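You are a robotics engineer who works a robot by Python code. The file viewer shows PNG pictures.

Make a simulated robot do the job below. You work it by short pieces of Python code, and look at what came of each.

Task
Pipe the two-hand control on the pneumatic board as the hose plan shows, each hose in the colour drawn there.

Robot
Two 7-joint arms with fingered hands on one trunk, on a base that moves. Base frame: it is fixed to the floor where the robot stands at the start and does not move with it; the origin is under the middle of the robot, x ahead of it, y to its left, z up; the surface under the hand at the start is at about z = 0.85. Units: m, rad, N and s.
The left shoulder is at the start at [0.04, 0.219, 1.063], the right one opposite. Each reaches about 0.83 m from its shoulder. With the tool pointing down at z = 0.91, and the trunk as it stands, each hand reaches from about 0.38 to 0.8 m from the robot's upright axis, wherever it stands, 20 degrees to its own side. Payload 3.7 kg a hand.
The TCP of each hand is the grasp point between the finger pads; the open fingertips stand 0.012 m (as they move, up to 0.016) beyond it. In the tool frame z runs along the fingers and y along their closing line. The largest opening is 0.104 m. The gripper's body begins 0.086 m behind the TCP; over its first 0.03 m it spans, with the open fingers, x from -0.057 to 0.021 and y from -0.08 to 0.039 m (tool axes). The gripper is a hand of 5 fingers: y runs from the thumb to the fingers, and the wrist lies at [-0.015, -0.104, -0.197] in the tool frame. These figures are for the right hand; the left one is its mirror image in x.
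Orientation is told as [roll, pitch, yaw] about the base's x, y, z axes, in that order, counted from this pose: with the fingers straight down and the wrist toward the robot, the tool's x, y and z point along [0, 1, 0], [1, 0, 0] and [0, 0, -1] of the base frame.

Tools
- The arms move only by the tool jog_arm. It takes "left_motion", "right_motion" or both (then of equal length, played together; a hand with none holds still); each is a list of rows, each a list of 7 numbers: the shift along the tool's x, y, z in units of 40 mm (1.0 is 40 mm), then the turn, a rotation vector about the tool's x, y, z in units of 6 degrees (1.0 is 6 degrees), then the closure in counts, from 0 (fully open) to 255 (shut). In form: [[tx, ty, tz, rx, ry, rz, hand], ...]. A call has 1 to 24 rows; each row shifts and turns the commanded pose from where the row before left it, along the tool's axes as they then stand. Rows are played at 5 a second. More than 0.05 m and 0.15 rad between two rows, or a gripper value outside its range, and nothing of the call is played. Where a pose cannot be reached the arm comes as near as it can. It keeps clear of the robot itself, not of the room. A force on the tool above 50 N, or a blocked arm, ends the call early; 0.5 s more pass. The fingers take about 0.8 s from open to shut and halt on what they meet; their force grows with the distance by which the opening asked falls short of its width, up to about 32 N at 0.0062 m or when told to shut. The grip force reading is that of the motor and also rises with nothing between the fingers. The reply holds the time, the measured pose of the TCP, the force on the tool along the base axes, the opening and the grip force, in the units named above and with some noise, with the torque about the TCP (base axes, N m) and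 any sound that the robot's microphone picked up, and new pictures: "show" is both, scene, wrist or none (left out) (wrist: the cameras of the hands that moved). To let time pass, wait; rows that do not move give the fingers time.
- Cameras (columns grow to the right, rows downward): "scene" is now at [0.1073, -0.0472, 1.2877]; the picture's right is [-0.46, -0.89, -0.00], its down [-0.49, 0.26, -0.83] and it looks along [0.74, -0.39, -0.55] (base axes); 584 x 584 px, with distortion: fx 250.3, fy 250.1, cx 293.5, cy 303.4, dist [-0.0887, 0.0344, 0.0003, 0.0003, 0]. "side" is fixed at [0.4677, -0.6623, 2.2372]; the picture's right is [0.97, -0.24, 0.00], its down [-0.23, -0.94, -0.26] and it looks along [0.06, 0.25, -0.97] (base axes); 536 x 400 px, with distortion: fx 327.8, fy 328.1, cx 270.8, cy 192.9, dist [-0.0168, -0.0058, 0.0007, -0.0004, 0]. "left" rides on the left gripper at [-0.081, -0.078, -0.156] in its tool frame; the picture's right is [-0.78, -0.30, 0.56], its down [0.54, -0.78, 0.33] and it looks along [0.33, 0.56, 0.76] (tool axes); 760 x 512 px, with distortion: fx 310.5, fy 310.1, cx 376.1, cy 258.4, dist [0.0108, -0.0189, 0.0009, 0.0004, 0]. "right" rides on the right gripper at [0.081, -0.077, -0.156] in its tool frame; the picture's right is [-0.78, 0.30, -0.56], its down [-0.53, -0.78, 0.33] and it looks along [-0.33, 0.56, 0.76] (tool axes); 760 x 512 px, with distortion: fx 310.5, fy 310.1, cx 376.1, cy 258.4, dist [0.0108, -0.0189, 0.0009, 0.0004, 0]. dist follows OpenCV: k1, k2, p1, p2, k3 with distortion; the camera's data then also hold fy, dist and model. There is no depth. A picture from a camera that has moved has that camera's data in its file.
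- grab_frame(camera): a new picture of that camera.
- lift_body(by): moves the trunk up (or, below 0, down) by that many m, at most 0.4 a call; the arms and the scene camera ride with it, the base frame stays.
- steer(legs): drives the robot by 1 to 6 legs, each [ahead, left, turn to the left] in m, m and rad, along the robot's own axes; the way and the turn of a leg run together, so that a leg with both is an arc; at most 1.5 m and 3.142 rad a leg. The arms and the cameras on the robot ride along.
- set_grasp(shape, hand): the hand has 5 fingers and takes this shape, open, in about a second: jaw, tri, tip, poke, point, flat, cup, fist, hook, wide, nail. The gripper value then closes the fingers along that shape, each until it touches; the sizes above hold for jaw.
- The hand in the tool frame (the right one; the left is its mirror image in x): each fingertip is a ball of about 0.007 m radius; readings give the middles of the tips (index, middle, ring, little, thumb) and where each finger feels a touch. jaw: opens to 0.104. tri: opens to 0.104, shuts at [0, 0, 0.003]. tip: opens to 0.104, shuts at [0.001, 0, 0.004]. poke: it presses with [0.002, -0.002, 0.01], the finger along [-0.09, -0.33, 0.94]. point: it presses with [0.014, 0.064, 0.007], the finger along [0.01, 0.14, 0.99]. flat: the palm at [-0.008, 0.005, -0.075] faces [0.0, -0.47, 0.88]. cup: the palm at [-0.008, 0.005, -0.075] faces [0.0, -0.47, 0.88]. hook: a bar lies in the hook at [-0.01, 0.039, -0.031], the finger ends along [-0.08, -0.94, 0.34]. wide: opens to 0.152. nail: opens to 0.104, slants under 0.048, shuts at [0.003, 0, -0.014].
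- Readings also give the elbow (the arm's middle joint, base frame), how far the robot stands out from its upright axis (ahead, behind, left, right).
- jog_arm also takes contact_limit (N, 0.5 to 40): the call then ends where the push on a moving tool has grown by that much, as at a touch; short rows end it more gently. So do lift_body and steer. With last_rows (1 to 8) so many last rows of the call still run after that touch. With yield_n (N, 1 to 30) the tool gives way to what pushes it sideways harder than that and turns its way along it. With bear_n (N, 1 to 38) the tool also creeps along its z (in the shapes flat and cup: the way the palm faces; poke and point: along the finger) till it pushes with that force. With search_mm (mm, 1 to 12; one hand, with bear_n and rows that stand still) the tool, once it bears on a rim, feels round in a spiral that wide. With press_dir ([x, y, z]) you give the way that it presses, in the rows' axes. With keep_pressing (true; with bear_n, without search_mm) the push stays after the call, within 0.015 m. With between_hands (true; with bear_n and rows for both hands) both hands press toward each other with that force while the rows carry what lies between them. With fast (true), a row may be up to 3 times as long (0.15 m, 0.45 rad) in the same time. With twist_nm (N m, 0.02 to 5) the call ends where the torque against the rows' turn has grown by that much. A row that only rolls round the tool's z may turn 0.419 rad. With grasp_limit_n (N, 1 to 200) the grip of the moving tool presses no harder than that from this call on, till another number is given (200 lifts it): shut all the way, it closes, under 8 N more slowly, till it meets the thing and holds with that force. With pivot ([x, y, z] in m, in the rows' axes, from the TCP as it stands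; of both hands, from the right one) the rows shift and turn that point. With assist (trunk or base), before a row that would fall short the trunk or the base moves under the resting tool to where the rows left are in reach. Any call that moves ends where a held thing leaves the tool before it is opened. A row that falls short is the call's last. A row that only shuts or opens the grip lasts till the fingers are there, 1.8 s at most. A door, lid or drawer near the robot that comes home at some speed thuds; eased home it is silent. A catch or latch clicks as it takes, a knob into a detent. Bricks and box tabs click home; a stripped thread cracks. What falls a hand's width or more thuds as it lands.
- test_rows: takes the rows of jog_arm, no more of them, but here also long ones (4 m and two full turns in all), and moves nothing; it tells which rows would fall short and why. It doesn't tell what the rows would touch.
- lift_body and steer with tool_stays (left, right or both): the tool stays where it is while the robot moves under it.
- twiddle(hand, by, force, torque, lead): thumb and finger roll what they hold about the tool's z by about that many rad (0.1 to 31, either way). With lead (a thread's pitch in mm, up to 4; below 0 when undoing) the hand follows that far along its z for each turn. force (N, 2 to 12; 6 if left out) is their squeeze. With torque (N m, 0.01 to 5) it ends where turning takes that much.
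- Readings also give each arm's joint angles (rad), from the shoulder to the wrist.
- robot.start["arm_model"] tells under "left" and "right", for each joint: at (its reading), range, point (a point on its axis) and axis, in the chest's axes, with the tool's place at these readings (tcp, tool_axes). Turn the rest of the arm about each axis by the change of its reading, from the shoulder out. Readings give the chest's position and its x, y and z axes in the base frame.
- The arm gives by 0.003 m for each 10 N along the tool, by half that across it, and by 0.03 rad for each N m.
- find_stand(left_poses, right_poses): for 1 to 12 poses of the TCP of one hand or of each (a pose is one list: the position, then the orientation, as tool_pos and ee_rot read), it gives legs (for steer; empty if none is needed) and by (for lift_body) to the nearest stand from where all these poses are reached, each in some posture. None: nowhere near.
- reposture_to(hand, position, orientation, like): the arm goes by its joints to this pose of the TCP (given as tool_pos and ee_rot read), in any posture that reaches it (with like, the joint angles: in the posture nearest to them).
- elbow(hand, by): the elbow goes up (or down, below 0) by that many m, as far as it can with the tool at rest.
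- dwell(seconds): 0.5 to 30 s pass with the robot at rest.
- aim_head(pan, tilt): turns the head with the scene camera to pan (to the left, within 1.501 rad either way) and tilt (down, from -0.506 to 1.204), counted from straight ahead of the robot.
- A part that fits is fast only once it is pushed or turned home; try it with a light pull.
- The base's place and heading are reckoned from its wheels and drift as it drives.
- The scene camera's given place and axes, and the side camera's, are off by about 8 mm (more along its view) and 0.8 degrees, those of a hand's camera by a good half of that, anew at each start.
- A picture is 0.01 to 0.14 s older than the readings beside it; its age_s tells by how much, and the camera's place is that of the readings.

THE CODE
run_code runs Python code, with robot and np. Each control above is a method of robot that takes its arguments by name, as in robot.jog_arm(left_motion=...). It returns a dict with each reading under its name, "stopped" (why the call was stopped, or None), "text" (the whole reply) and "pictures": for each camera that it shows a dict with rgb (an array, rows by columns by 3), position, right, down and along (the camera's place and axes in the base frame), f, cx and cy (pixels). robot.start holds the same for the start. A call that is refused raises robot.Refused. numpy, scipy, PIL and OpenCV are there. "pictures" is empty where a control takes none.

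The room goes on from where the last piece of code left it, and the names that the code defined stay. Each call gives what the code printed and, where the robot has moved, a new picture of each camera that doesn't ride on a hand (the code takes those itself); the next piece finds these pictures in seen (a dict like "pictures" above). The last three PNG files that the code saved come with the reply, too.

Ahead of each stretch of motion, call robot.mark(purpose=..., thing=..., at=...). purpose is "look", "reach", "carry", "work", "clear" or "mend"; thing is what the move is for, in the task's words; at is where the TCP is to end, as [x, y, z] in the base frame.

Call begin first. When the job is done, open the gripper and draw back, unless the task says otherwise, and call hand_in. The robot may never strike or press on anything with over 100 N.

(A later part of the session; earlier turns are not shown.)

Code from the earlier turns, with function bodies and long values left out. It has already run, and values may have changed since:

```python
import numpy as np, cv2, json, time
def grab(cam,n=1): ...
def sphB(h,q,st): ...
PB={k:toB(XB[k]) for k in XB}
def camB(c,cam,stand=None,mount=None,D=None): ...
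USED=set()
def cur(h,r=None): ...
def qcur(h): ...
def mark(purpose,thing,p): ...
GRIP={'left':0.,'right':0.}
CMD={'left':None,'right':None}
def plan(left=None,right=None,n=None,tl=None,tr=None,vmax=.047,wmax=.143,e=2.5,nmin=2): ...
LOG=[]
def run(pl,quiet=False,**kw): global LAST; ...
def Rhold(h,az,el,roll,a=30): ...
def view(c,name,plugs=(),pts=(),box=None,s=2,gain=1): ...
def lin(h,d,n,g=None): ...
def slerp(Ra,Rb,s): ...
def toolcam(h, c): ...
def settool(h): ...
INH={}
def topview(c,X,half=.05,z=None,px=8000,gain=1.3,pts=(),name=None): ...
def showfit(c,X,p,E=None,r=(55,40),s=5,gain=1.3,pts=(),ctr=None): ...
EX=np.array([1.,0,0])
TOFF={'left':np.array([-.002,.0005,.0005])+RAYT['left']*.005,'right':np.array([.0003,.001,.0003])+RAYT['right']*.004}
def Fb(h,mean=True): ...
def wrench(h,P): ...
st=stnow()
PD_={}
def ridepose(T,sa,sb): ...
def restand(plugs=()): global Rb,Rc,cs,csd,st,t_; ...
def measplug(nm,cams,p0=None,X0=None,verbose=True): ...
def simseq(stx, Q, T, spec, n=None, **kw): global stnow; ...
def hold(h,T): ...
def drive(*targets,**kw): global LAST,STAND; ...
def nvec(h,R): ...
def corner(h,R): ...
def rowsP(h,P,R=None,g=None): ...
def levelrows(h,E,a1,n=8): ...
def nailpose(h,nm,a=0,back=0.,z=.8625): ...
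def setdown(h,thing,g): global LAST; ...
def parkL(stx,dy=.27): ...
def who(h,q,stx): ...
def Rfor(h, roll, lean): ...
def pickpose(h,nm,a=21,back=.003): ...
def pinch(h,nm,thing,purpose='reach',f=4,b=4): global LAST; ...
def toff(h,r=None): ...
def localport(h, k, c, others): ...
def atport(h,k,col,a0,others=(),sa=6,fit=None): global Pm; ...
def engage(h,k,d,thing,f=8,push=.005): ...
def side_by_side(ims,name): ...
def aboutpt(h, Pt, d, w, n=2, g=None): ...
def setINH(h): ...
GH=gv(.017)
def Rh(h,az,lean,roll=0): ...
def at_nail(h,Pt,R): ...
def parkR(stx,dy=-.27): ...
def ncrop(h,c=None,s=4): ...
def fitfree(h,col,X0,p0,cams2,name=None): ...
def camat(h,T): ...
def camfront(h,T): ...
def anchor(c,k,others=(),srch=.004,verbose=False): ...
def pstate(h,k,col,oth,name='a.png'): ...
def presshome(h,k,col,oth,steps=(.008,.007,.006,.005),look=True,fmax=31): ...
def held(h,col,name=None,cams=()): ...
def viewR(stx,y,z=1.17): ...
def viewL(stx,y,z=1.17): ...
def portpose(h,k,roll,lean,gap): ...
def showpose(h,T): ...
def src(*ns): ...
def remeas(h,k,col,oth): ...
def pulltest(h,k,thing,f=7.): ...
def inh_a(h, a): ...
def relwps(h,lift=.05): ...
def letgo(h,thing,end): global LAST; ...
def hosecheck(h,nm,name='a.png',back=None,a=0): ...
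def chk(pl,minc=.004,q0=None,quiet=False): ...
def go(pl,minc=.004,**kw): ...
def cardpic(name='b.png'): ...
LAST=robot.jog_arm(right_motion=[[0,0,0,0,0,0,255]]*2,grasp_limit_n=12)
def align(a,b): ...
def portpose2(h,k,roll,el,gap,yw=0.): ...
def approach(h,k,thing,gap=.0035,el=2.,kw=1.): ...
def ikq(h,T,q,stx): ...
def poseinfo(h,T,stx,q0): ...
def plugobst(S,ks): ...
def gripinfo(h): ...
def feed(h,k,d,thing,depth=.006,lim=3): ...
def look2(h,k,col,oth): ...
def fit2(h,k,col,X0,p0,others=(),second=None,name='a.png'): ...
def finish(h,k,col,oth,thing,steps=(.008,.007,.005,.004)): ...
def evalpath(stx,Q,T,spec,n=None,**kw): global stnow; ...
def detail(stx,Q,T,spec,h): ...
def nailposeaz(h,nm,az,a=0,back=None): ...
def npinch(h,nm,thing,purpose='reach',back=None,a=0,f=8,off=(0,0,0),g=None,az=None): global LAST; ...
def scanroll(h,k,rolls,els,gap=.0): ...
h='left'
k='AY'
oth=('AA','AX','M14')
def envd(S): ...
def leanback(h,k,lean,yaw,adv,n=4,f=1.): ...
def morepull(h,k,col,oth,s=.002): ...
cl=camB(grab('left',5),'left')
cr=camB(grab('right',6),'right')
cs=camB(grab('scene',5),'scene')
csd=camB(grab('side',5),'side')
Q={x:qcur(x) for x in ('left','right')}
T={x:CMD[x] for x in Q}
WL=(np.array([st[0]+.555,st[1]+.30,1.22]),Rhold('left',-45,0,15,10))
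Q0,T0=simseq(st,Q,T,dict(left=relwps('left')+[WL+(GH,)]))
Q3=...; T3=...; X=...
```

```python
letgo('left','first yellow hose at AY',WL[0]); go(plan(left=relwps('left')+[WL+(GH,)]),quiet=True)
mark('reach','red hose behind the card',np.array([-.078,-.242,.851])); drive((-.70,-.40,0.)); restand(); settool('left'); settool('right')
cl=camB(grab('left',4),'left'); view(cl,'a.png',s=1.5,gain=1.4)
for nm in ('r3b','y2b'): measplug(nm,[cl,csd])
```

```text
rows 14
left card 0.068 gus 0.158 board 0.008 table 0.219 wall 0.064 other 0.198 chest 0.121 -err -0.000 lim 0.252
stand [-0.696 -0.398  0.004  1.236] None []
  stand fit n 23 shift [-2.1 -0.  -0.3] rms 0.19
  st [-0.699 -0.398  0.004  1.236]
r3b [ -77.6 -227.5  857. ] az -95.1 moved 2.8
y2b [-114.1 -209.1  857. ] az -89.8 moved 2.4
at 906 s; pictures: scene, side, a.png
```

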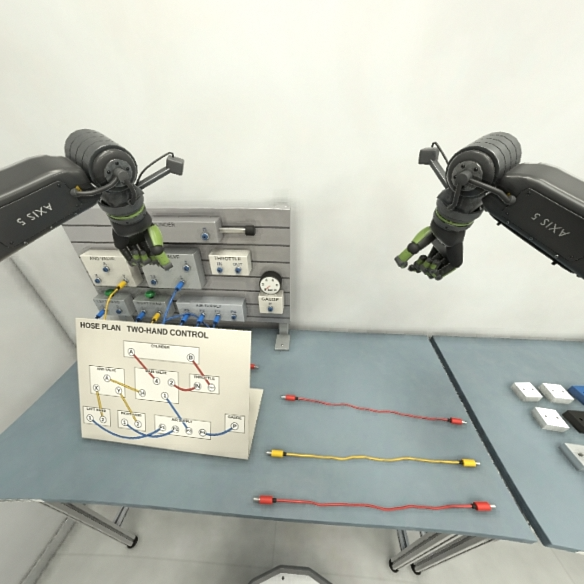

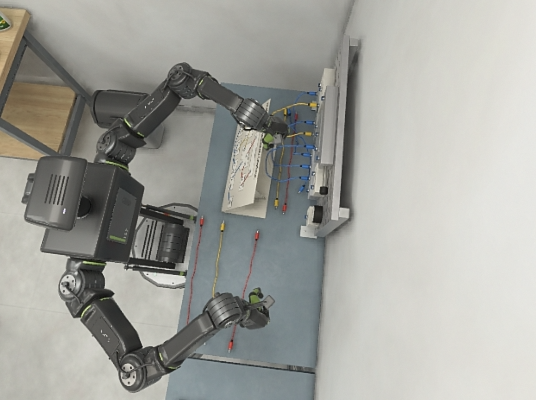

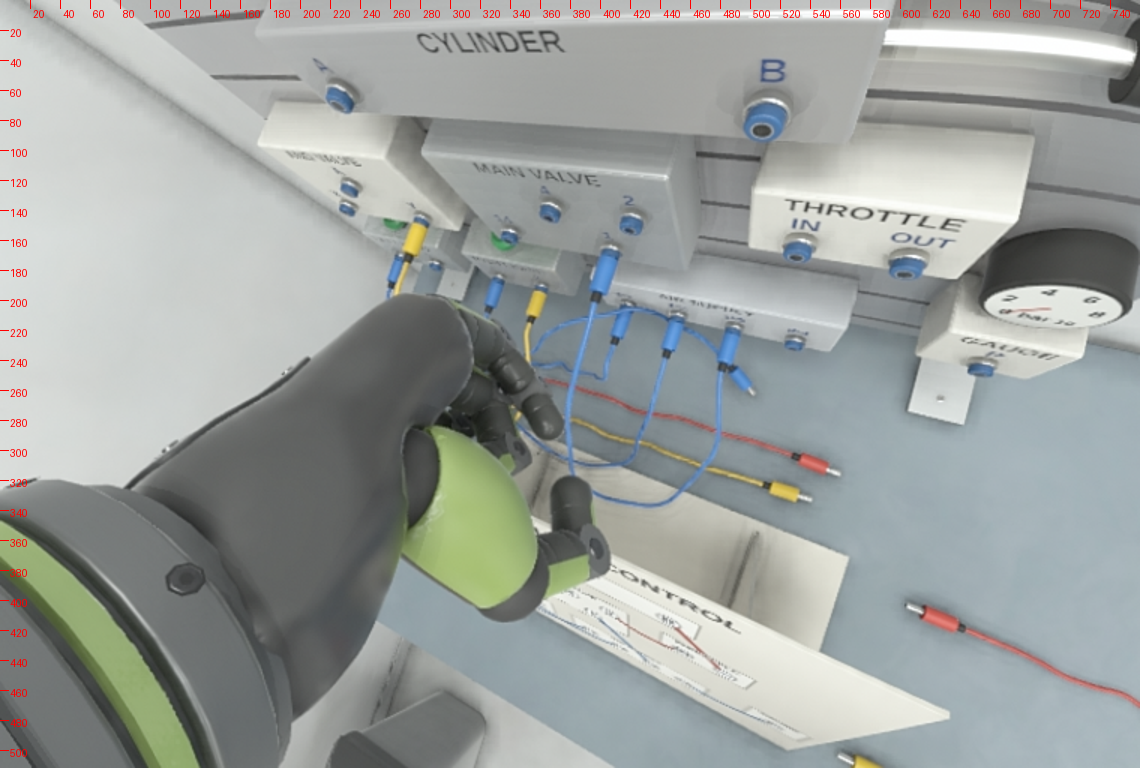

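```python
def nippose(h,nm,a,az=None,out=.0215,z=.8605):
    X=PB[nm]+PD_[nm]*out; p=-PD_[nm]; R=Rh(h,np.degrees(np.arctan2(p[1],p[0])) if az is None else az,a,0); return at_nail(h,np.r_[X[:2],z],R),R
h='right'; G,R=nippose(h,'r3b',30); mark('reach','red hose behind the card',G+[0,-.012,.02])
go(plan(right=[(G+[-.01,-.18,.16],slerp(CMD[h][1],R,.8),GH),(G+[0,-.06,.055],R,GH),(G+[0,-.012,.02],R,GH)]))
def nipcheck(h,nm,a,name='a.png',**kw):
    c0_=grab(h,3); c=camB(c0_,h); CMD[h]=toolcam(h,c0_); X,p=measplug(nm,[c]); G,R=nippose(h,nm,a,**kw); print('  to go',((G-CMD[h][0])*1000).round(1))
    fg=G+(np.array(LAST[h+'_fingertips'])[[0,4]]+TOFF[h])@R.T
    side_by_side([showfit(c,X,p,r=(70,45),s=4,ctr=X+p*.015,gain=1.5),topview(c,X+p*.015,.05,z=.856,px=3600,pts=fg,gain=1.5)],name)
nipcheck(h,'r3b',30)
```

```text
rows 14
right card 0.018 gus 0.057 board 0.062 table 0.009 wall 0.155 other 0.194 chest 0.081 -err -0.000 lim 0.316
  ! right joints allow a turn about the tool's z of: [0.698, -0.524]
r p [ -80.6 -255.3  870.9] F [ 0.1  0.4 -0.5] T [-0.03 -0.   -0.01] w 0.0185 gf 0 q [ 1.2  -0.04 -1.65  0.9  -2.44  0.64 -1.51] sw 84 dev [-0.   0.2  0.2] 0.2deg
r3b [ -74.9 -228.6  857. ] az -95.1 moved 3.0
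  to go [  2.8  11.6 -22.3]
at 910 s; pictures: scene, side, a.png
```

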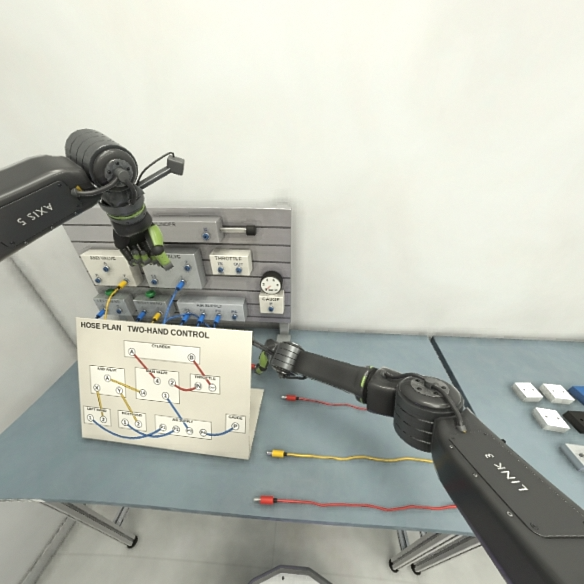

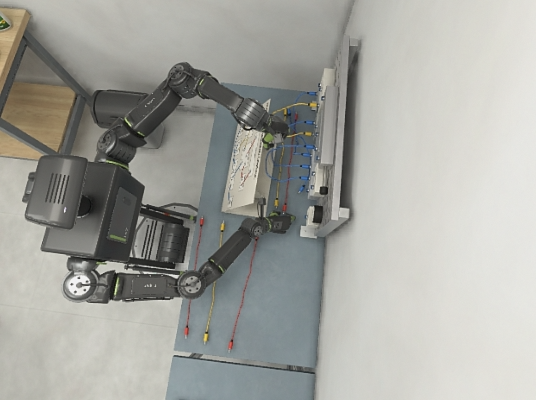

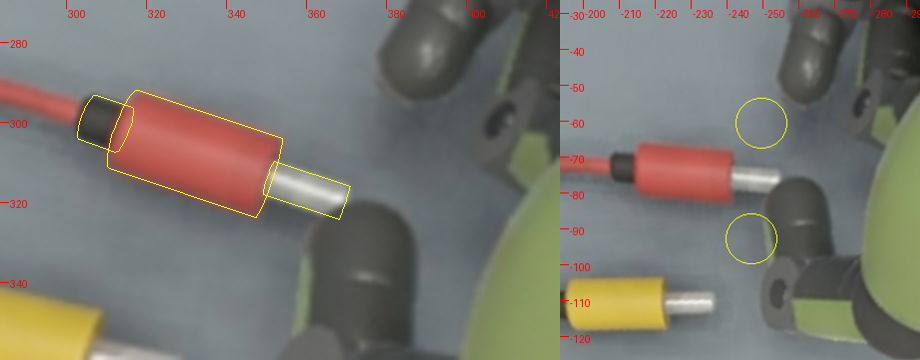

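```python
def pinchat(h,G,R,thing,purpose='reach',f=8,g=None,zmax=863):
    global LAST
    mark(purpose,thing,G+[0,0,-.003]); g=GRIP[h] if g is None else g
    pl=plan(**{h:[(G+[0,0,.007],R,g),(G+[0,0,-.008],R,g)]},n=7,e=.5,**{'t'+h[0]:[.43,1]})
    if not chk(pl,minc=.002,quiet=True): chk(pl); raise RuntimeError('not clear')
    LAST=robot.jog_arm(**{h+'_motion':pl[h]['rows'].tolist()},contact_limit=3); LOG.append(LAST); GRIP[h]=g
    tz=lambda:((cur(h)[0]+np.array(LAST[h+'_fingertips'])[[0,4]]@R.T)[:,2]*1000).round(1); s='  down: %s %s %s'%(tz(),Fb(h),'stopped' if LAST['stopped'] else 'NO STOP')
    if tz().min()>zmax: print(s); CMD[h]=None; raise RuntimeError('stopped high')
    LAST=robot.jog_arm(**{h+'_motion':[[0,0,0,0,0,0,g]]*2+[[0,0,0,0,0,0,255]]*3},grasp_limit_n=f,bear_n=3,press_dir=(R.T@[0,0,-1]).tolist()); GRIP[h]=255; LOG.append(LAST)
    c_=settool(h); print(s,' shut:',tz(),Fb(h),'gf',LAST[h+'_gripper_force']); return c_
G,R=nippose(h,'r3b',30,out=.021); c_=pinchat(h,G,R,'red hose behind the card',f=10); gripinfo(h); ncrop(h,c_,s=5).save('a.png')
```

```text
down: [859.9 860.5] [-0.3  0.1 -1.5] stopped  shut: [858.5 859.4] [ 0.1 -0.3  1.9] gf 10.1
   sep 21.8 gf 10.1 touch [[0.0089, 0.0055, -0.007], None, None, None, [0.0063, -0.009, -0.0082]]
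at 914 s; pictures: scene, side, a.png
```

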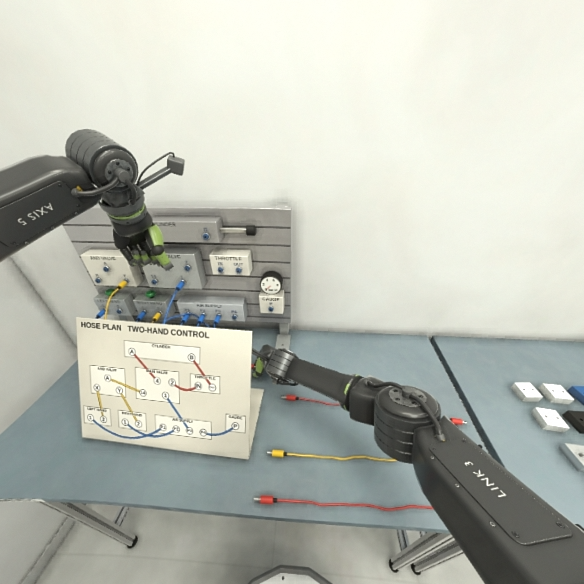

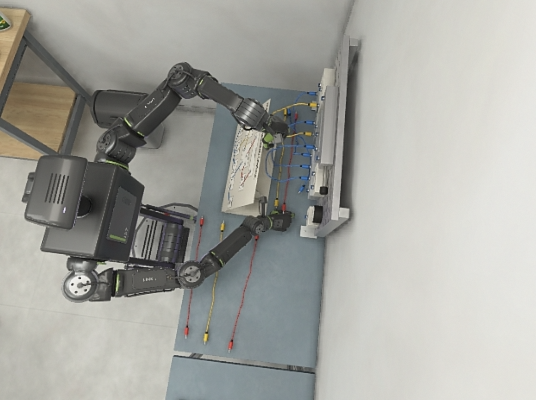

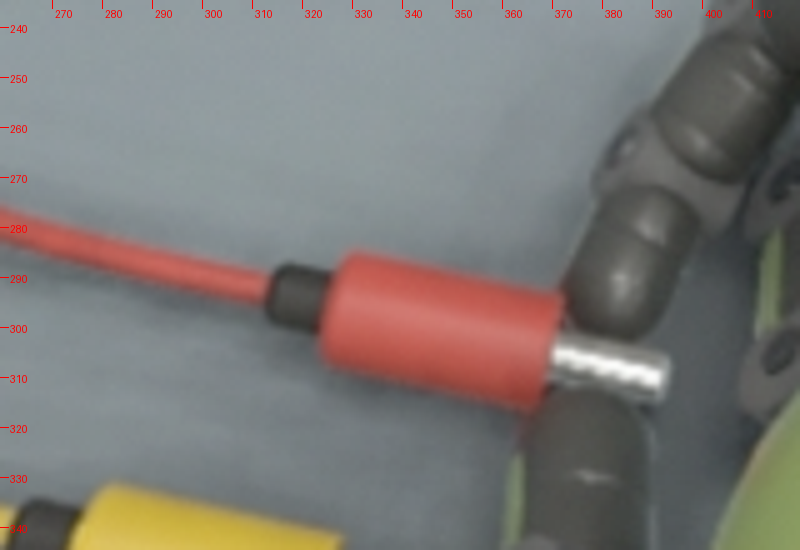

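```python
p_,R_=CMD[h]; R2=Rh('right',74,14,0); E=at_nail('right',np.array([-.045,-.76,.8615]),R2); mark('carry','red hose, out from behind the card',E)
Mid=at_nail('right',np.array([-.056,-.45,.866]),slerp(R_,R2,.3))
go(plan(right=[(p_+[.001,-.015,.005],R_,255),(Mid,slerp(R_,R2,.3),255)],n=9)); gripinfo(h)
cl=camB(grab('left',3),'left'); view(cl,'a.png',box=(220,150,760,450),s=2,gain=1.4); ncrop(h).save('b.png'); view(camB(grab('side',3),'side'),'c.png',box=(240,80,340,300),s=4,gain=1.2)
```

```text
rows 9
right card 0.026 gus 0.047 board 0.076 table -0.013 wall 0.131 other 0.208 chest 0.071 -err -0.000 lim 0.296
  ! right joints allow a turn about the tool's z of: [1.222, -0.349]
r p [ -58.5 -446.3  851.9] F [ 0.1  0.5 -0.5] T [ 0.    0.02 -0.01] w 0.0051 gf 4 q [ 1.23  0.38 -1.7   1.14 -2.32  0.58 -1.65] sw 93 dev [-1.5 -1.  -3.9] 0.6deg
   sep 20.7 gf 4.1 touch [[0.0082, 0.0038, -0.007], None, None, None, [0.0077, -0.008, -0.0081]]
at 917 s; pictures: scene, side, a.png, b.png, c.png
```

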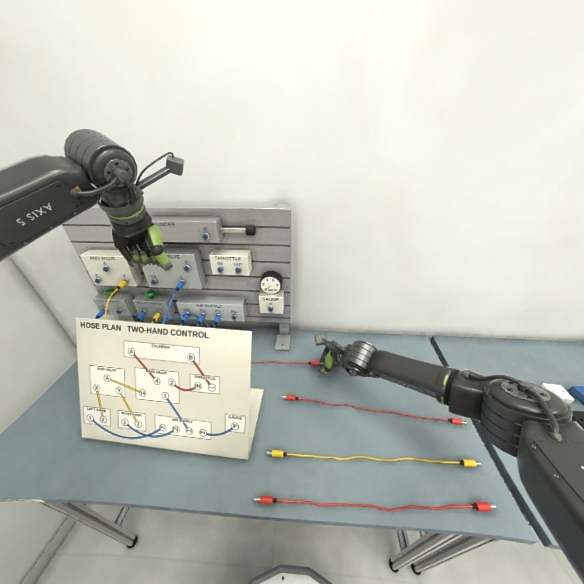

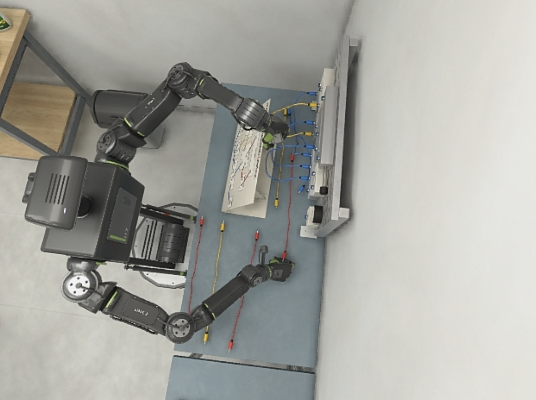

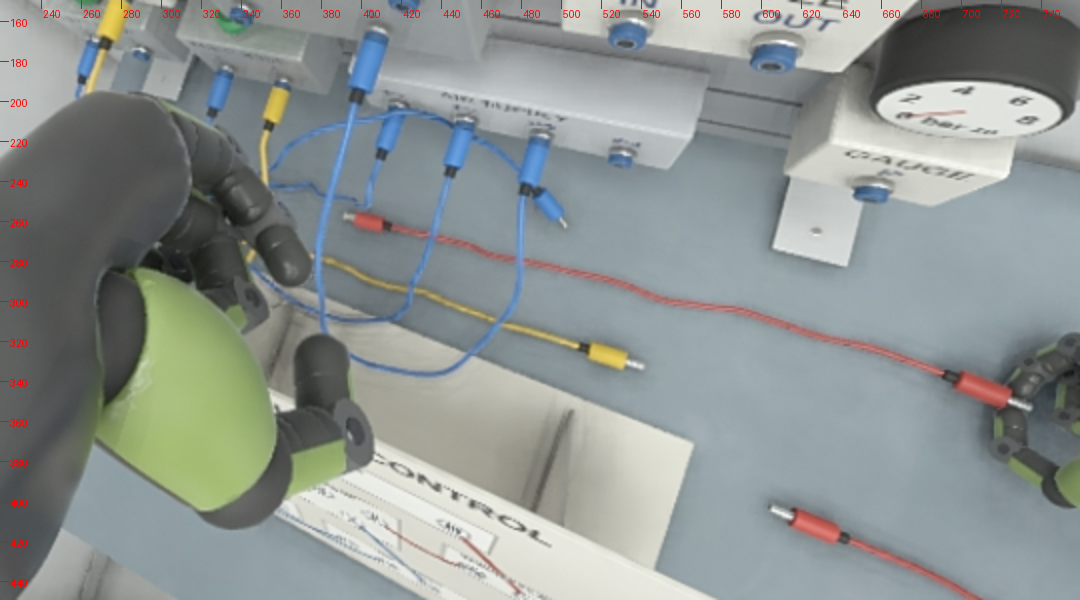

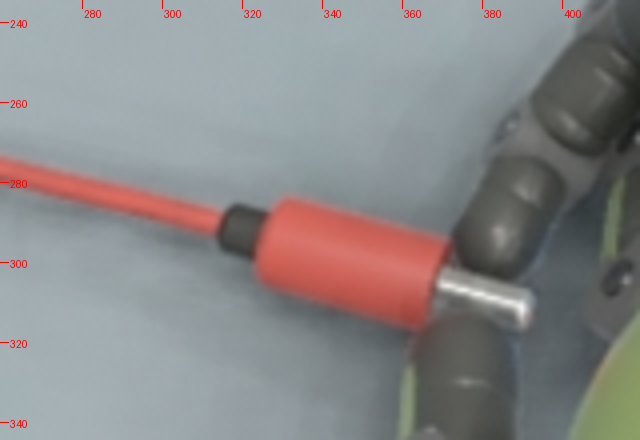

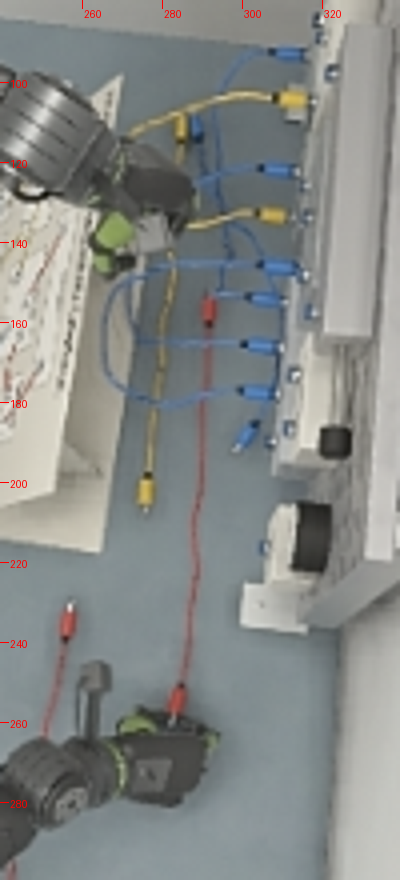

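```python
mark('carry','red hose, out from behind the card',E)
go(plan(right=[(at_nail('right',np.array([-.047,-.62,.866]),slerp(R_,R2,.7)),slerp(R_,R2,.7),255),(E,R2,255)]),quiet=True); gripinfo(h)
G,R=nippose(h,'y2b',38,out=.021); mark('reach','yellow hose behind the card',G+[0,-.016,.018])
run(rowsP(h,[E],g=[GH]),quiet=True); GRIP[h]=GH
go(plan(right=[(E+[0,0,.025],R2,GH),(np.array([-.085,-.6,.92]),slerp(R2,R,.5),GH),(G+[.006,-.10,.04],R,GH),(G+[0,-.016,.018],R,GH)]))
nipcheck(h,'y2b',38,out=.021)
```

```text
rows 9
right card 0.152 gus 0.201 board 0.131 table -0.011 wall 0.120 other 0.318 chest 0.137 -err -0.000 lim 0.531
   sep 15.1 gf 4.8 touch [[0.005, 0.0005, -0.0166], None, None, None, [0.0038, -0.0029, -0.0167]]
rows 18
right card 0.000 gus 0.024 board 0.095 table -0.002 wall 0.121 other 0.212 chest 0.085 -err -0.000 lim 0.322
Traceback (most recent call last):
  File "code366", line 5, in <module>
    go(plan(right=[(E+[0,0,.025],R2,GH),(np.array([-.085,-.6,.92]),slerp(R2,R,.5),GH),(G+[.006,-.10,.04],R,GH),(G+[0,-.016,.018],R,GH)]))
    ~~^^^^^^^^^^^^^^^^^^^^^^^^^^^^^^^^^^^^^^^^^^^^^^^^^^^^^^^^^^^^^^^^^^^^^^^^^^^^^^^^^^^^^^^^^^^^^^^^^^^^^^^^^^^^^^^^^^^^^^^^^^^^^^^^^^^
  File "code297", line 13, in go
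    if not chk(pl,minc): raise RuntimeError('path not clear - not run')
                         ^^^^^^^^^^^^^^^^^^^^^^^^^^^^^^^^^^^^^^^^^^^^^^
RuntimeError: path not clear - not run
at 921 s; pictures: scene, side
```

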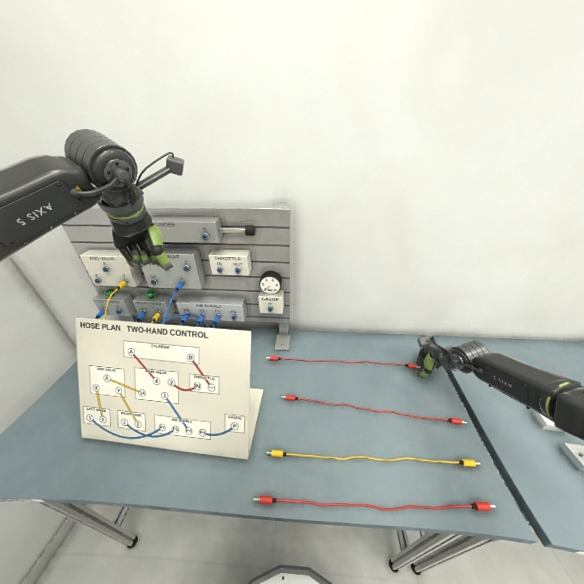

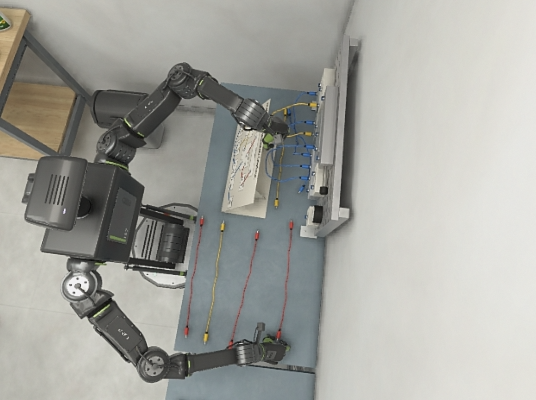

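```python
for az in (90,100,108):
    for a in (34,38):
        G,R=nippose(h,'y2b',a,az=az,out=.021); out=[]
        for off in ([0,0,0],[0,-.016,.018],[.006,-.06,.03]):
            q,S,d=poseinfo('right',(G+off,R),st,[1.1,0,-1.5,.9,-2.45,.55,-1.6]); out.append('card %.3f(%d) gus %.3f'%(d['card'],who('right',q,st)[0],d['gus']))
        print(az,a,out,'lim %.2f'%d['lim'])
```

```text
90 34 ['card 0.008(75) gus 0.015', 'card -0.000(75) gus 0.023', 'card 0.010(75) gus 0.060'] lim 0.37
90 38 ['card 0.010(75) gus 0.015', 'card 0.001(75) gus 0.024', 'card 0.020(75) gus 0.060'] lim 0.36
100 34 ['card 0.012(75) gus 0.019', 'card 0.004(75) gus 0.028', 'card 0.023(75) gus 0.062'] lim 0.57
100 38 ['card 0.015(75) gus 0.019', 'card 0.007(75) gus 0.029', 'card 0.035(75) gus 0.061'] lim 0.58
108 34 ['card 0.017(75) gus 0.022', 'card 0.008(75) gus 0.031', 'card 0.035(75) gus 0.064'] lim 0.55
108 38 ['card 0.021(75) gus 0.023', 'card 0.016(75) gus 0.031', 'card 0.047(75) gus 0.063'] lim 0.45
at 921 s; pictures: none, as the robot has not moved
```

```python
G,R=nippose(h,'y2b',37,az=102,out=.021); mark('reach','yellow hose behind the card',G+[.004,-.024,.012])
go(plan(right=[(E+[0,0,.025],R2,GH),(np.array([-.085,-.6,.91]),slerp(R2,R,.5),GH),(G+[.012,-.11,.028],R,GH),(G+[.004,-.024,.012],R,GH)]))
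nipcheck(h,'y2b',37,az=102,out=.021)
```

```text
rows 18
right card 0.016 gus 0.037 board 0.090 table -0.002 wall 0.121 other 0.229 chest 0.090 -err -0.000 lim 0.439
  ! right joints allow a turn about the tool's z of: [1.047, 0.0]
r p [-111.3 -250.5  863.2] F [0.5 0.1 0.3] T [0.03 0.   0.  ] w 0.0179 gf 0 q [ 1.2   0.04 -1.71  0.91 -1.9   0.35 -2.1 ] sw 88 dev [ 1.6 -2.4 -0.3] 0.7deg
y2b [-113.2 -209.7  856.9] az -89.0 moved 1.1
  to go [ -4.2  24.8 -11.8]
at 926 s; pictures: scene, side, a.png
```

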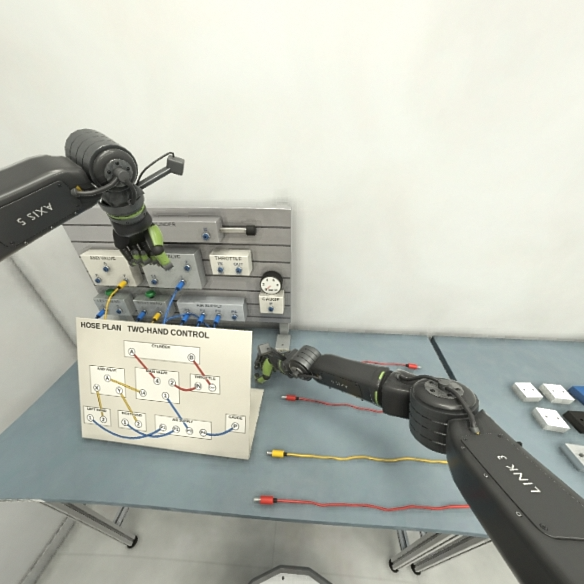

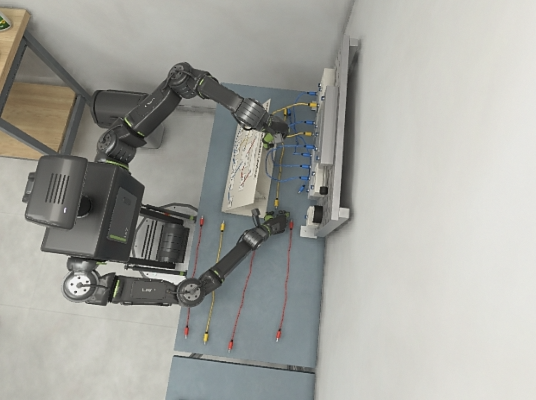

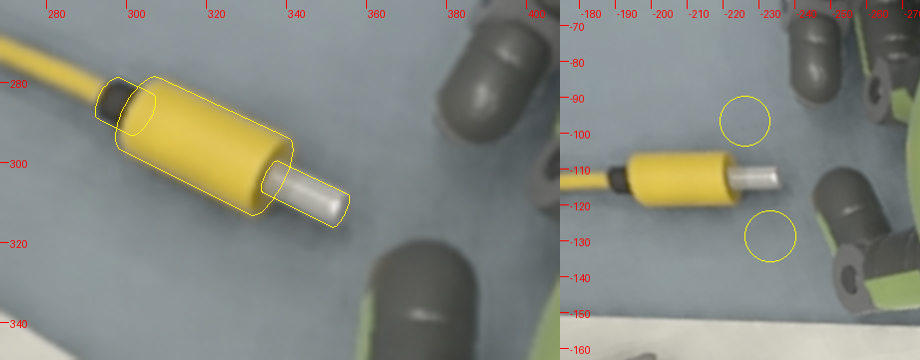

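```python
G,R=nippose(h,'y2b',37,az=102,out=.0215); c_=pinchat(h,G,R,'yellow hose behind the card',f=10,zmax=864); gripinfo(h); ncrop(h,c_,s=5).save('a.png')
p_,R_=CMD[h]; R2=Rh('right',76,16,0); E=at_nail('right',np.array([-.112,-.79,.8615]),R2); mark('carry','yellow hose, out from behind the card',E)
assert 17<(np.array(LAST['right_fingertips'])[0,1]-np.array(LAST['right_fingertips'])[4,1])*1000<26
Mid=at_nail('right',np.array([-.112,-.43,.866]),slerp(R_,R2,.3))
go(plan(right=[(p_+[.001,-.02,.004],R_,255),(Mid,slerp(R_,R2,.3),255)],n=9),quiet=True); gripinfo(h)
cl=camB(grab('left',3),'left'); view(cl,'b.png',box=(220,150,760,450),s=2,gain=1.4); view(camB(grab('side',3),'side'),'c.png',box=(240,80,340,300),s=4,gain=1.2)
```

```text
down: [860.8 862.2] [0.3 0.4 0.3] stopped  shut: [861.1 860.4] [0.4 0.2 1.8] gf 6.9
   sep 16.3 gf 6.9 touch [[0.0033, 0.0011, -0.009], None, None, [-0.0486, 0.01, -0.0398], [0.0023, -0.0046, -0.0094]]
Traceback (most recent call last):
  File "code369", line 3, in <module>
    assert 17<(np.array(LAST['right_fingertips'])[0,1]-np.array(LAST['right_fingertips'])[4,1])*1000<26
           ^^^^^^^^^^^^^^^^^^^^^^^^^^^^^^^^^^^^^^^^^^^^^^^^^^^^^^^^^^^^^^^^^^^^^^^^^^^^^^^^^^^^^^^^^^^^
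AssertionError
at 931 s; pictures: scene, side, a.png
```

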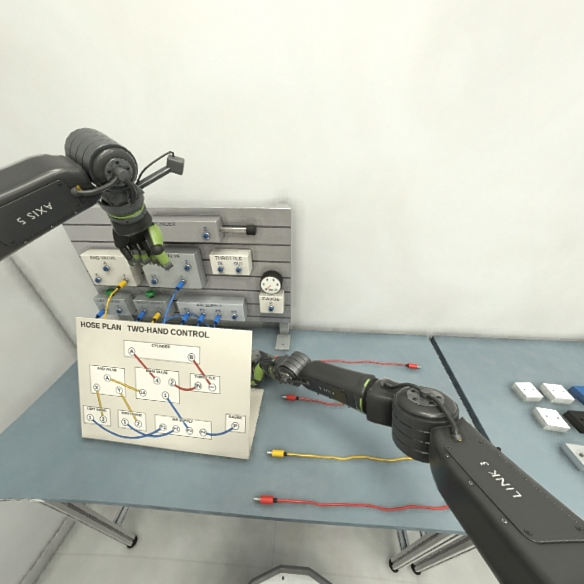

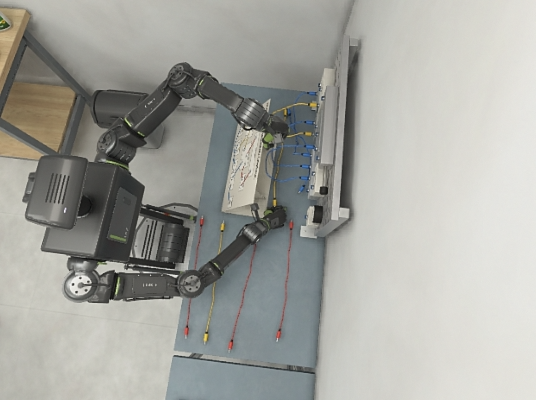

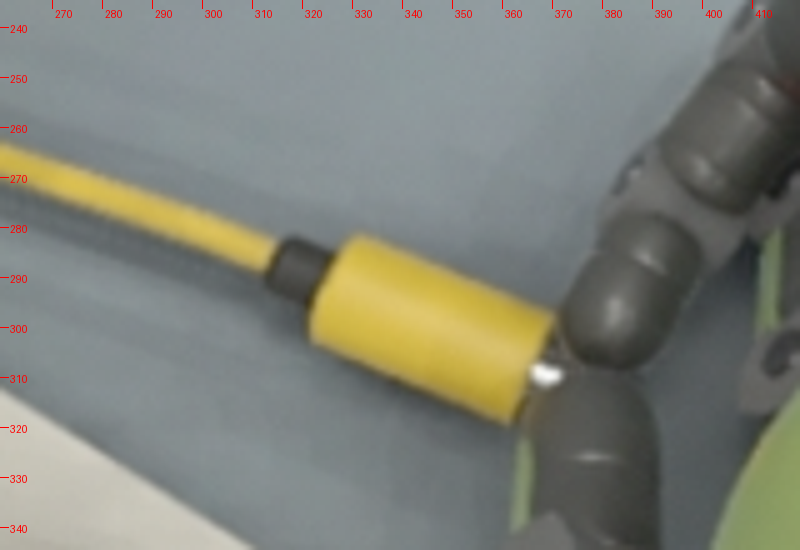

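```python
print(p_+R_@np.array([-.0486,.01,-.0398]))
go(plan(right=[(p_+[.001,-.015,.002],R_,255),(p_+[.002,-.055,.004],R_,255)],n=5),quiet=True); gripinfo(h); ncrop(h,s=5).save('a.png'); cl=camB(grab('left',3),'left'); view(cl,'b.png',box=(420,230,760,450),s=3,gain=1.4)
```

```text
[-0.095 -0.285  0.851]
rows 5
right card 0.016 gus 0.023 board 0.105 table -0.013 wall 0.175 other 0.230 chest 0.080 -err -0.000 lim 0.380
   sep 16.9 gf 4.1 touch [[0.0032, 0.0004, -0.0082], None, None, None, [0.0022, -0.0052, -0.0087]]
at 933 s; pictures: scene, side, a.png, b.png
```

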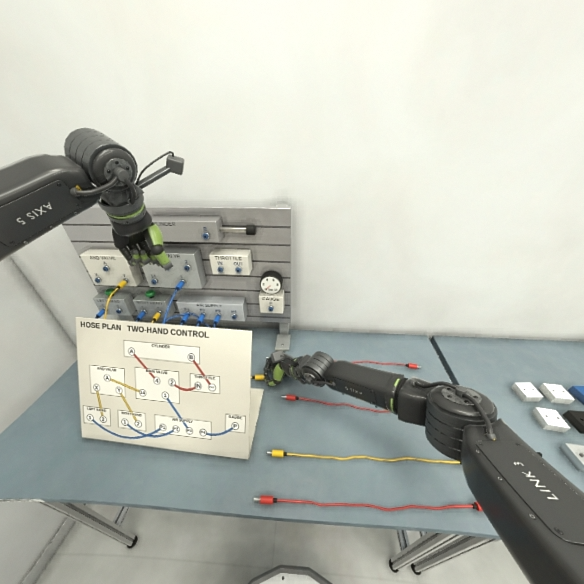

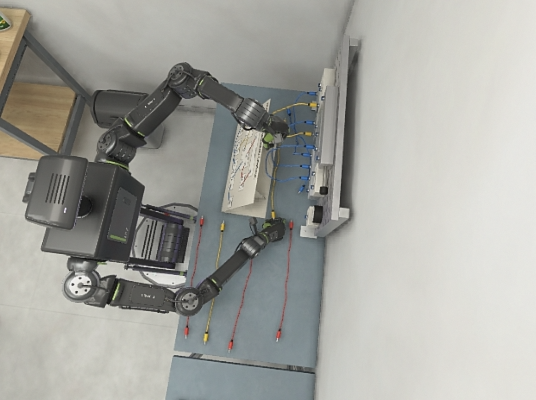

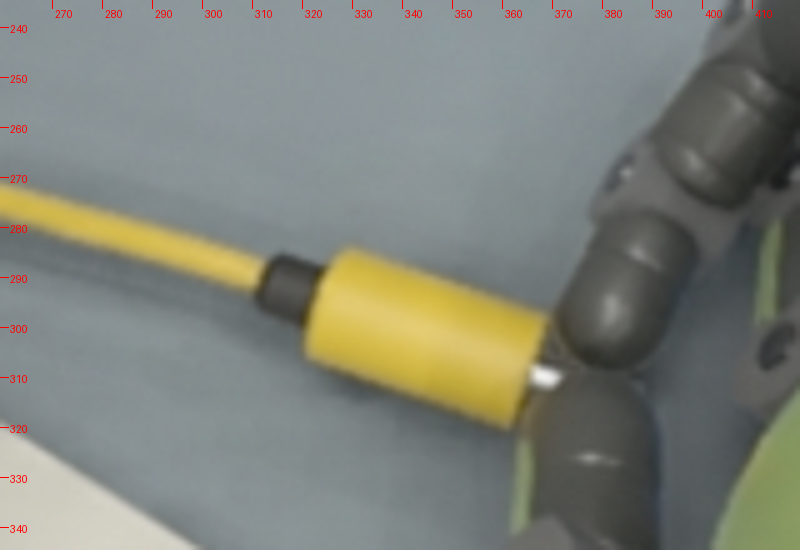

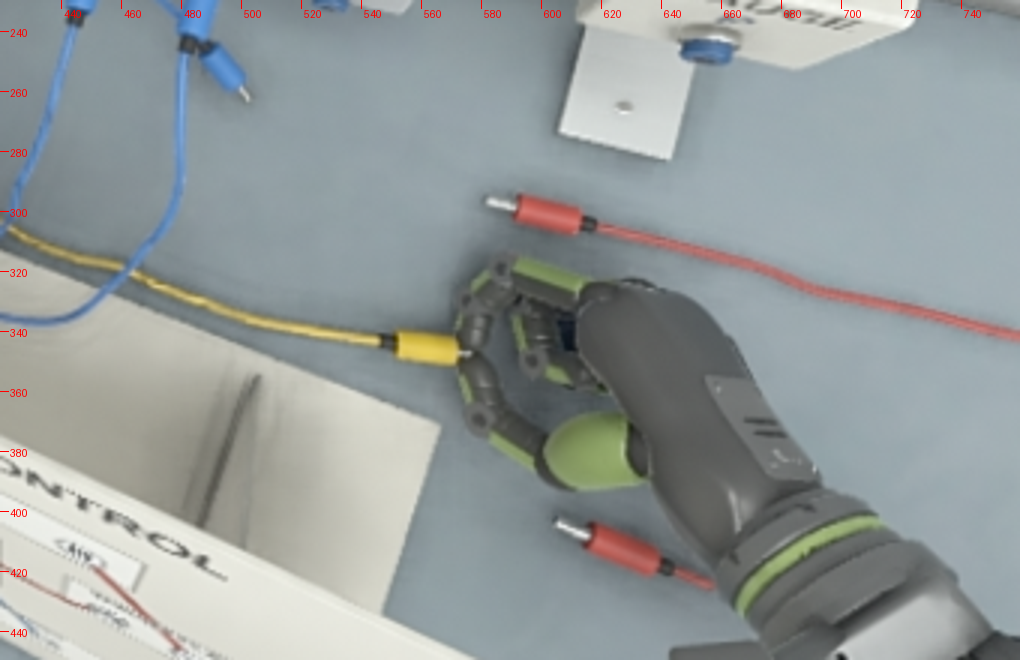

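```python
p_,R_=CMD[h]; wp=[]
for y,s_ in ((-.38,.3),(-.6,.7)): Rs_=slerp(R_,R2,s_); wp.append((at_nail('right',np.array([-.112,y,.867]),Rs_),Rs_,255))
go(plan(right=wp+[(E+[0,0,.002],R2,255)]),quiet=True); gripinfo(h); ncrop(h,s=5).save('a.png'); cl=camB(grab('left',3),'left'); view(cl,'b.png',box=(220,150,760,512),s=2,gain=1.4); view(camB(grab('side',3),'side'),'c.png',box=(230,80,340,370),s=3.5,gain=1.2)
```

```text
rows 13
right card 0.044 gus 0.065 board 0.107 table -0.009 wall 0.175 other 0.269 chest 0.104 -err -0.000 lim 0.519
   sep 16.5 gf 4.4 touch [[0.0022, -0.0001, -0.0086], None, None, None, [0.0005, -0.0051, -0.0089]]
at 936 s; pictures: scene, side, a.png, b.png, c.png
```

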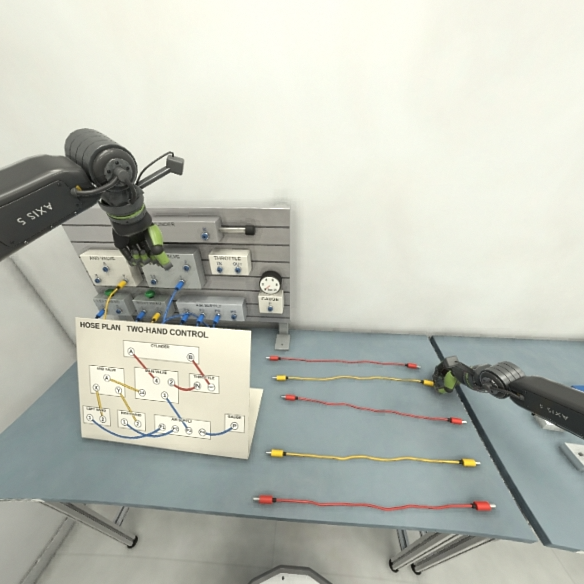

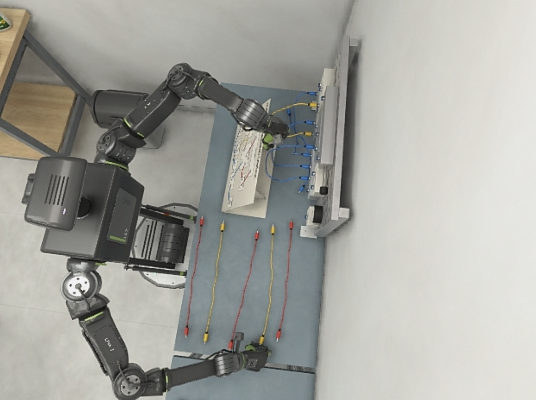

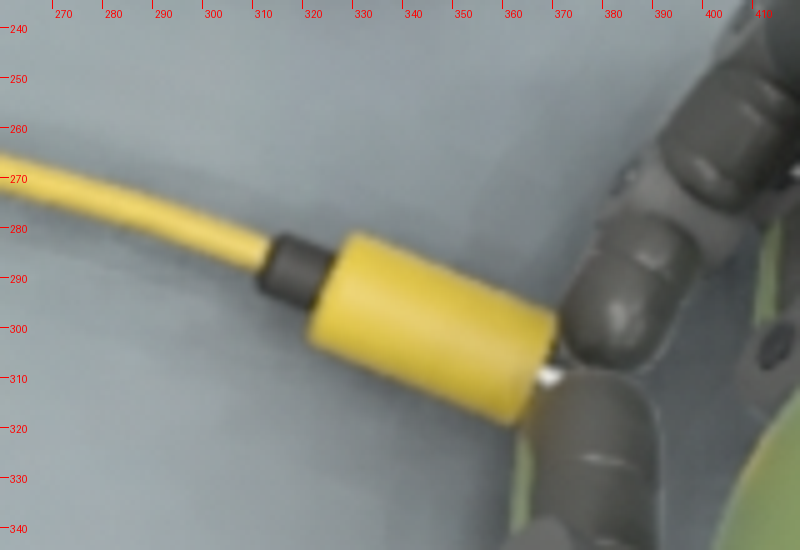

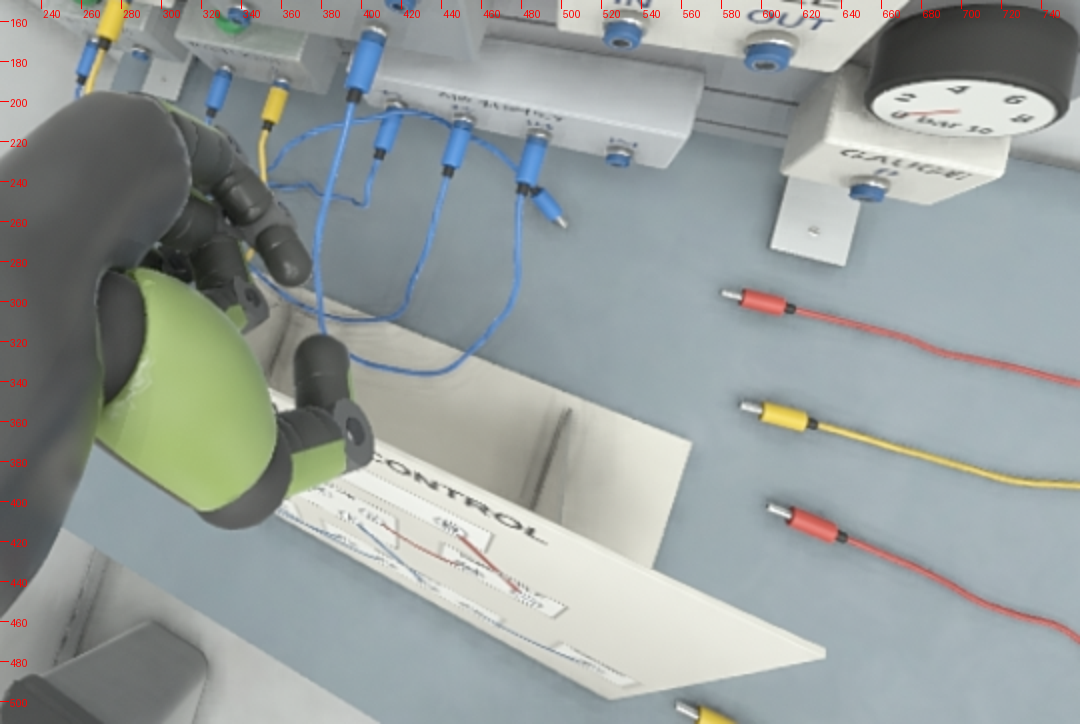

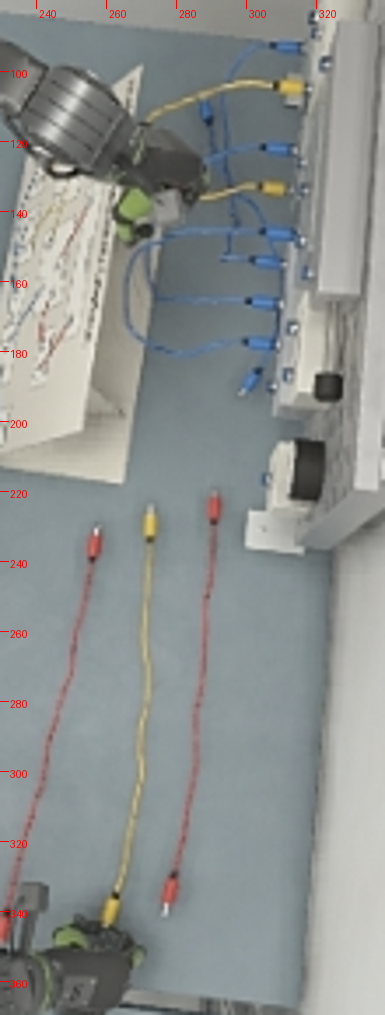

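```python
INH['left']=inh_a('left',7); INH['right']=inh_a('right',7)
def info(h,T_,stx,q0):
    q,S,d=poseinfo(h,T_,stx,q0); return q,'%s card %.3f board %.3f wall %.3f err %.3f lim %.2f'%(h[0],d['card'],d['board'],d['wall'],d['err'],d['lim'])
def armgap(qL,qR,stx):
    A=sphB('left',qL,stx); B=sphB('right',qR,stx); return (np.linalg.norm(A[:,None,:3]-B[None,:,:3],axis=2)-A[:,None,3]-B[None,:,3]).min()
qL0=[1.5,.3,-1.5,1.1,-1.9,1.5,-.6]; qR0=[1.6,-.1,-1.7,.8,-1.8,1.4,-.7]
for stx in [(-.69,.12,0.),(-.69,.16,0.),(-.69,.12,.15),(-.69,.16,.12),(-.69,.2,0.)]:
    stx=stx+(st[3],); print('---',stx[:3])
    qL,s=info('left',portpose2('left','L2',50,3,0),stx,qL0); print('  L2',s)
    qR,s=info('right',(np.array([-.11,.07,1.20]),Rhold('right',20,0,30,20)),stx,qR0); print('    viewer',s,'gap %.3f'%armgap(qL,qR,stx))
    for ro in (30,45):
        qR,s=info('right',portpose2('right','AX',ro,3,-.012),stx,qR0); print('  AX',ro,s,qR.round(2))
    for y in (.40,.45):
        qL,s=info('left',(np.array([-.11,y,1.18]),Rhold('left',-25,0,25,18)),stx,[1.8,.7,-1.6,1.4,-1.7,1.5,-1.1]); print('    viewer',y,s,'gap %.3f'%armgap(qL,qR,stx))
```

```text
--- (-0.69, 0.12, 0.0)
  L2 l card 0.099 board 0.023 wall 0.102 err 0.000 lim 0.77
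    viewer r card 0.090 board 0.099 wall 0.176 err 0.000 lim 0.35 gap 0.131
  AX 30 r card 0.051 board 0.028 wall 0.124 err 0.026 lim 0.11 [ 1.64 -0.3  -1.44  0.49 -1.93  1.55 -0.62]
  AX 45 r card 0.066 board 0.028 wall 0.108 err 0.000 lim 0.16 [ 1.65 -0.25 -1.52  0.49 -1.65  1.38 -0.66]
    viewer 0.4 l card 0.261 board 0.153 wall 0.003 err 0.000 lim 0.39 gap 0.145
    viewer 0.45 l card 0.308 board 0.182 wall -0.013 err 0.000 lim 0.40 gap 0.188
--- (-0.69, 0.16, 0.0)
  L2 l card 0.099 board 0.023 wall 0.090 err 0.000 lim 0.75
    viewer r card 0.090 board 0.099 wall 0.176 err 0.000 lim 0.36 gap 0.132
  AX 30 r card 0.071 board 0.036 wall 0.108 err 0.000 lim 0.07 [ 1.69 -0.33 -1.63  0.34 -1.72  1.52 -0.75]
  AX 45 r card 0.066 board 0.028 wall 0.108 err 0.000 lim 0.33 [ 1.65 -0.07 -1.52  0.73 -1.66  1.39 -0.6 ]
    viewer 0.4 l card 0.261 board 0.153 wall -0.021 err 0.000 lim 0.38 gap 0.147
    viewer 0.45 l card 0.308 board 0.182 wall -0.041 err 0.000 lim 0.39 gap 0.190
--- (-0.69, 0.12, 0.15)
  L2 l card 0.098 board 0.023 wall 0.120 err 0.000 lim 0.58
    viewer r card 0.090 board 0.099 wall 0.176 err 0.000 lim 0.31 gap 0.129
  AX 30 r card 0.071 board 0.036 wall 0.108 err 0.000 lim 0.26 [ 1.69 -0.15 -1.64  0.57 -1.72  1.56 -0.56]
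  AX 45 r card 0.066 board 0.028 wall 0.108 err 0.000 lim 0.48 [ 1.65  0.08 -1.54  0.87 -1.68  1.4  -0.44]
    viewer 0.4 l card 0.261 board 0.153 wall 0.024 err 0.000 lim 0.44 gap 0.147
    viewer 0.45 l card 0.308 board 0.182 wall 0.009 err 0.000 lim 0.45 gap 0.190
--- (-0.69, 0.16, 0.12)
  L2 l card 0.099 board 0.023 wall 0.115 err 0.000 lim 0.54
    viewer r card 0.090 board 0.099 wall 0.176 err 0.000 lim 0.32 gap 0.130
  AX 30 r card 0.072 board 0.036 wall 0.108 err 0.000 lim 0.37 [ 1.7  -0.03 -1.64  0.75 -1.72  1.56 -0.53]
  AX 45 r card 0.066 board 0.028 wall 0.108 err 0.000 lim 0.56 [ 1.65  0.16 -1.54  0.97 -1.67  1.4  -0.46]
    viewer 0.4 l card 0.261 board 0.153 wall -0.004 err 0.000 lim 0.42 gap 0.148
    viewer 0.45 l card 0.308 board 0.182 wall -0.024 err 0.000 lim 0.43 gap 0.191
--- (-0.69, 0.2, 0.0)
  L2 l card 0.099 board 0.023 wall 0.081 err 0.000 lim 0.65
    viewer r card 0.090 board 0.099 wall 0.176 err 0.000 lim 0.36 gap 0.132
  AX 30 r card 0.072 board 0.036 wall 0.108 err 0.000 lim 0.28 [ 1.7  -0.12 -1.63  0.66 -1.72  1.53 -0.64]
  AX 45 r card 0.066 board 0.028 wall 0.108 err 0.000 lim 0.47 [ 1.64  0.07 -1.53  0.88 -1.65  1.39 -0.58]
    viewer 0.4 l card 0.261 board 0.153 wall -0.041 err 0.000 lim 0.38 gap 0.148
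    viewer 0.45 l card 0.308 board 0.182 wall -0.065 err 0.000 lim 0.39 gap 0.191
at 936 s; pictures: none, as the robot has not moved
```

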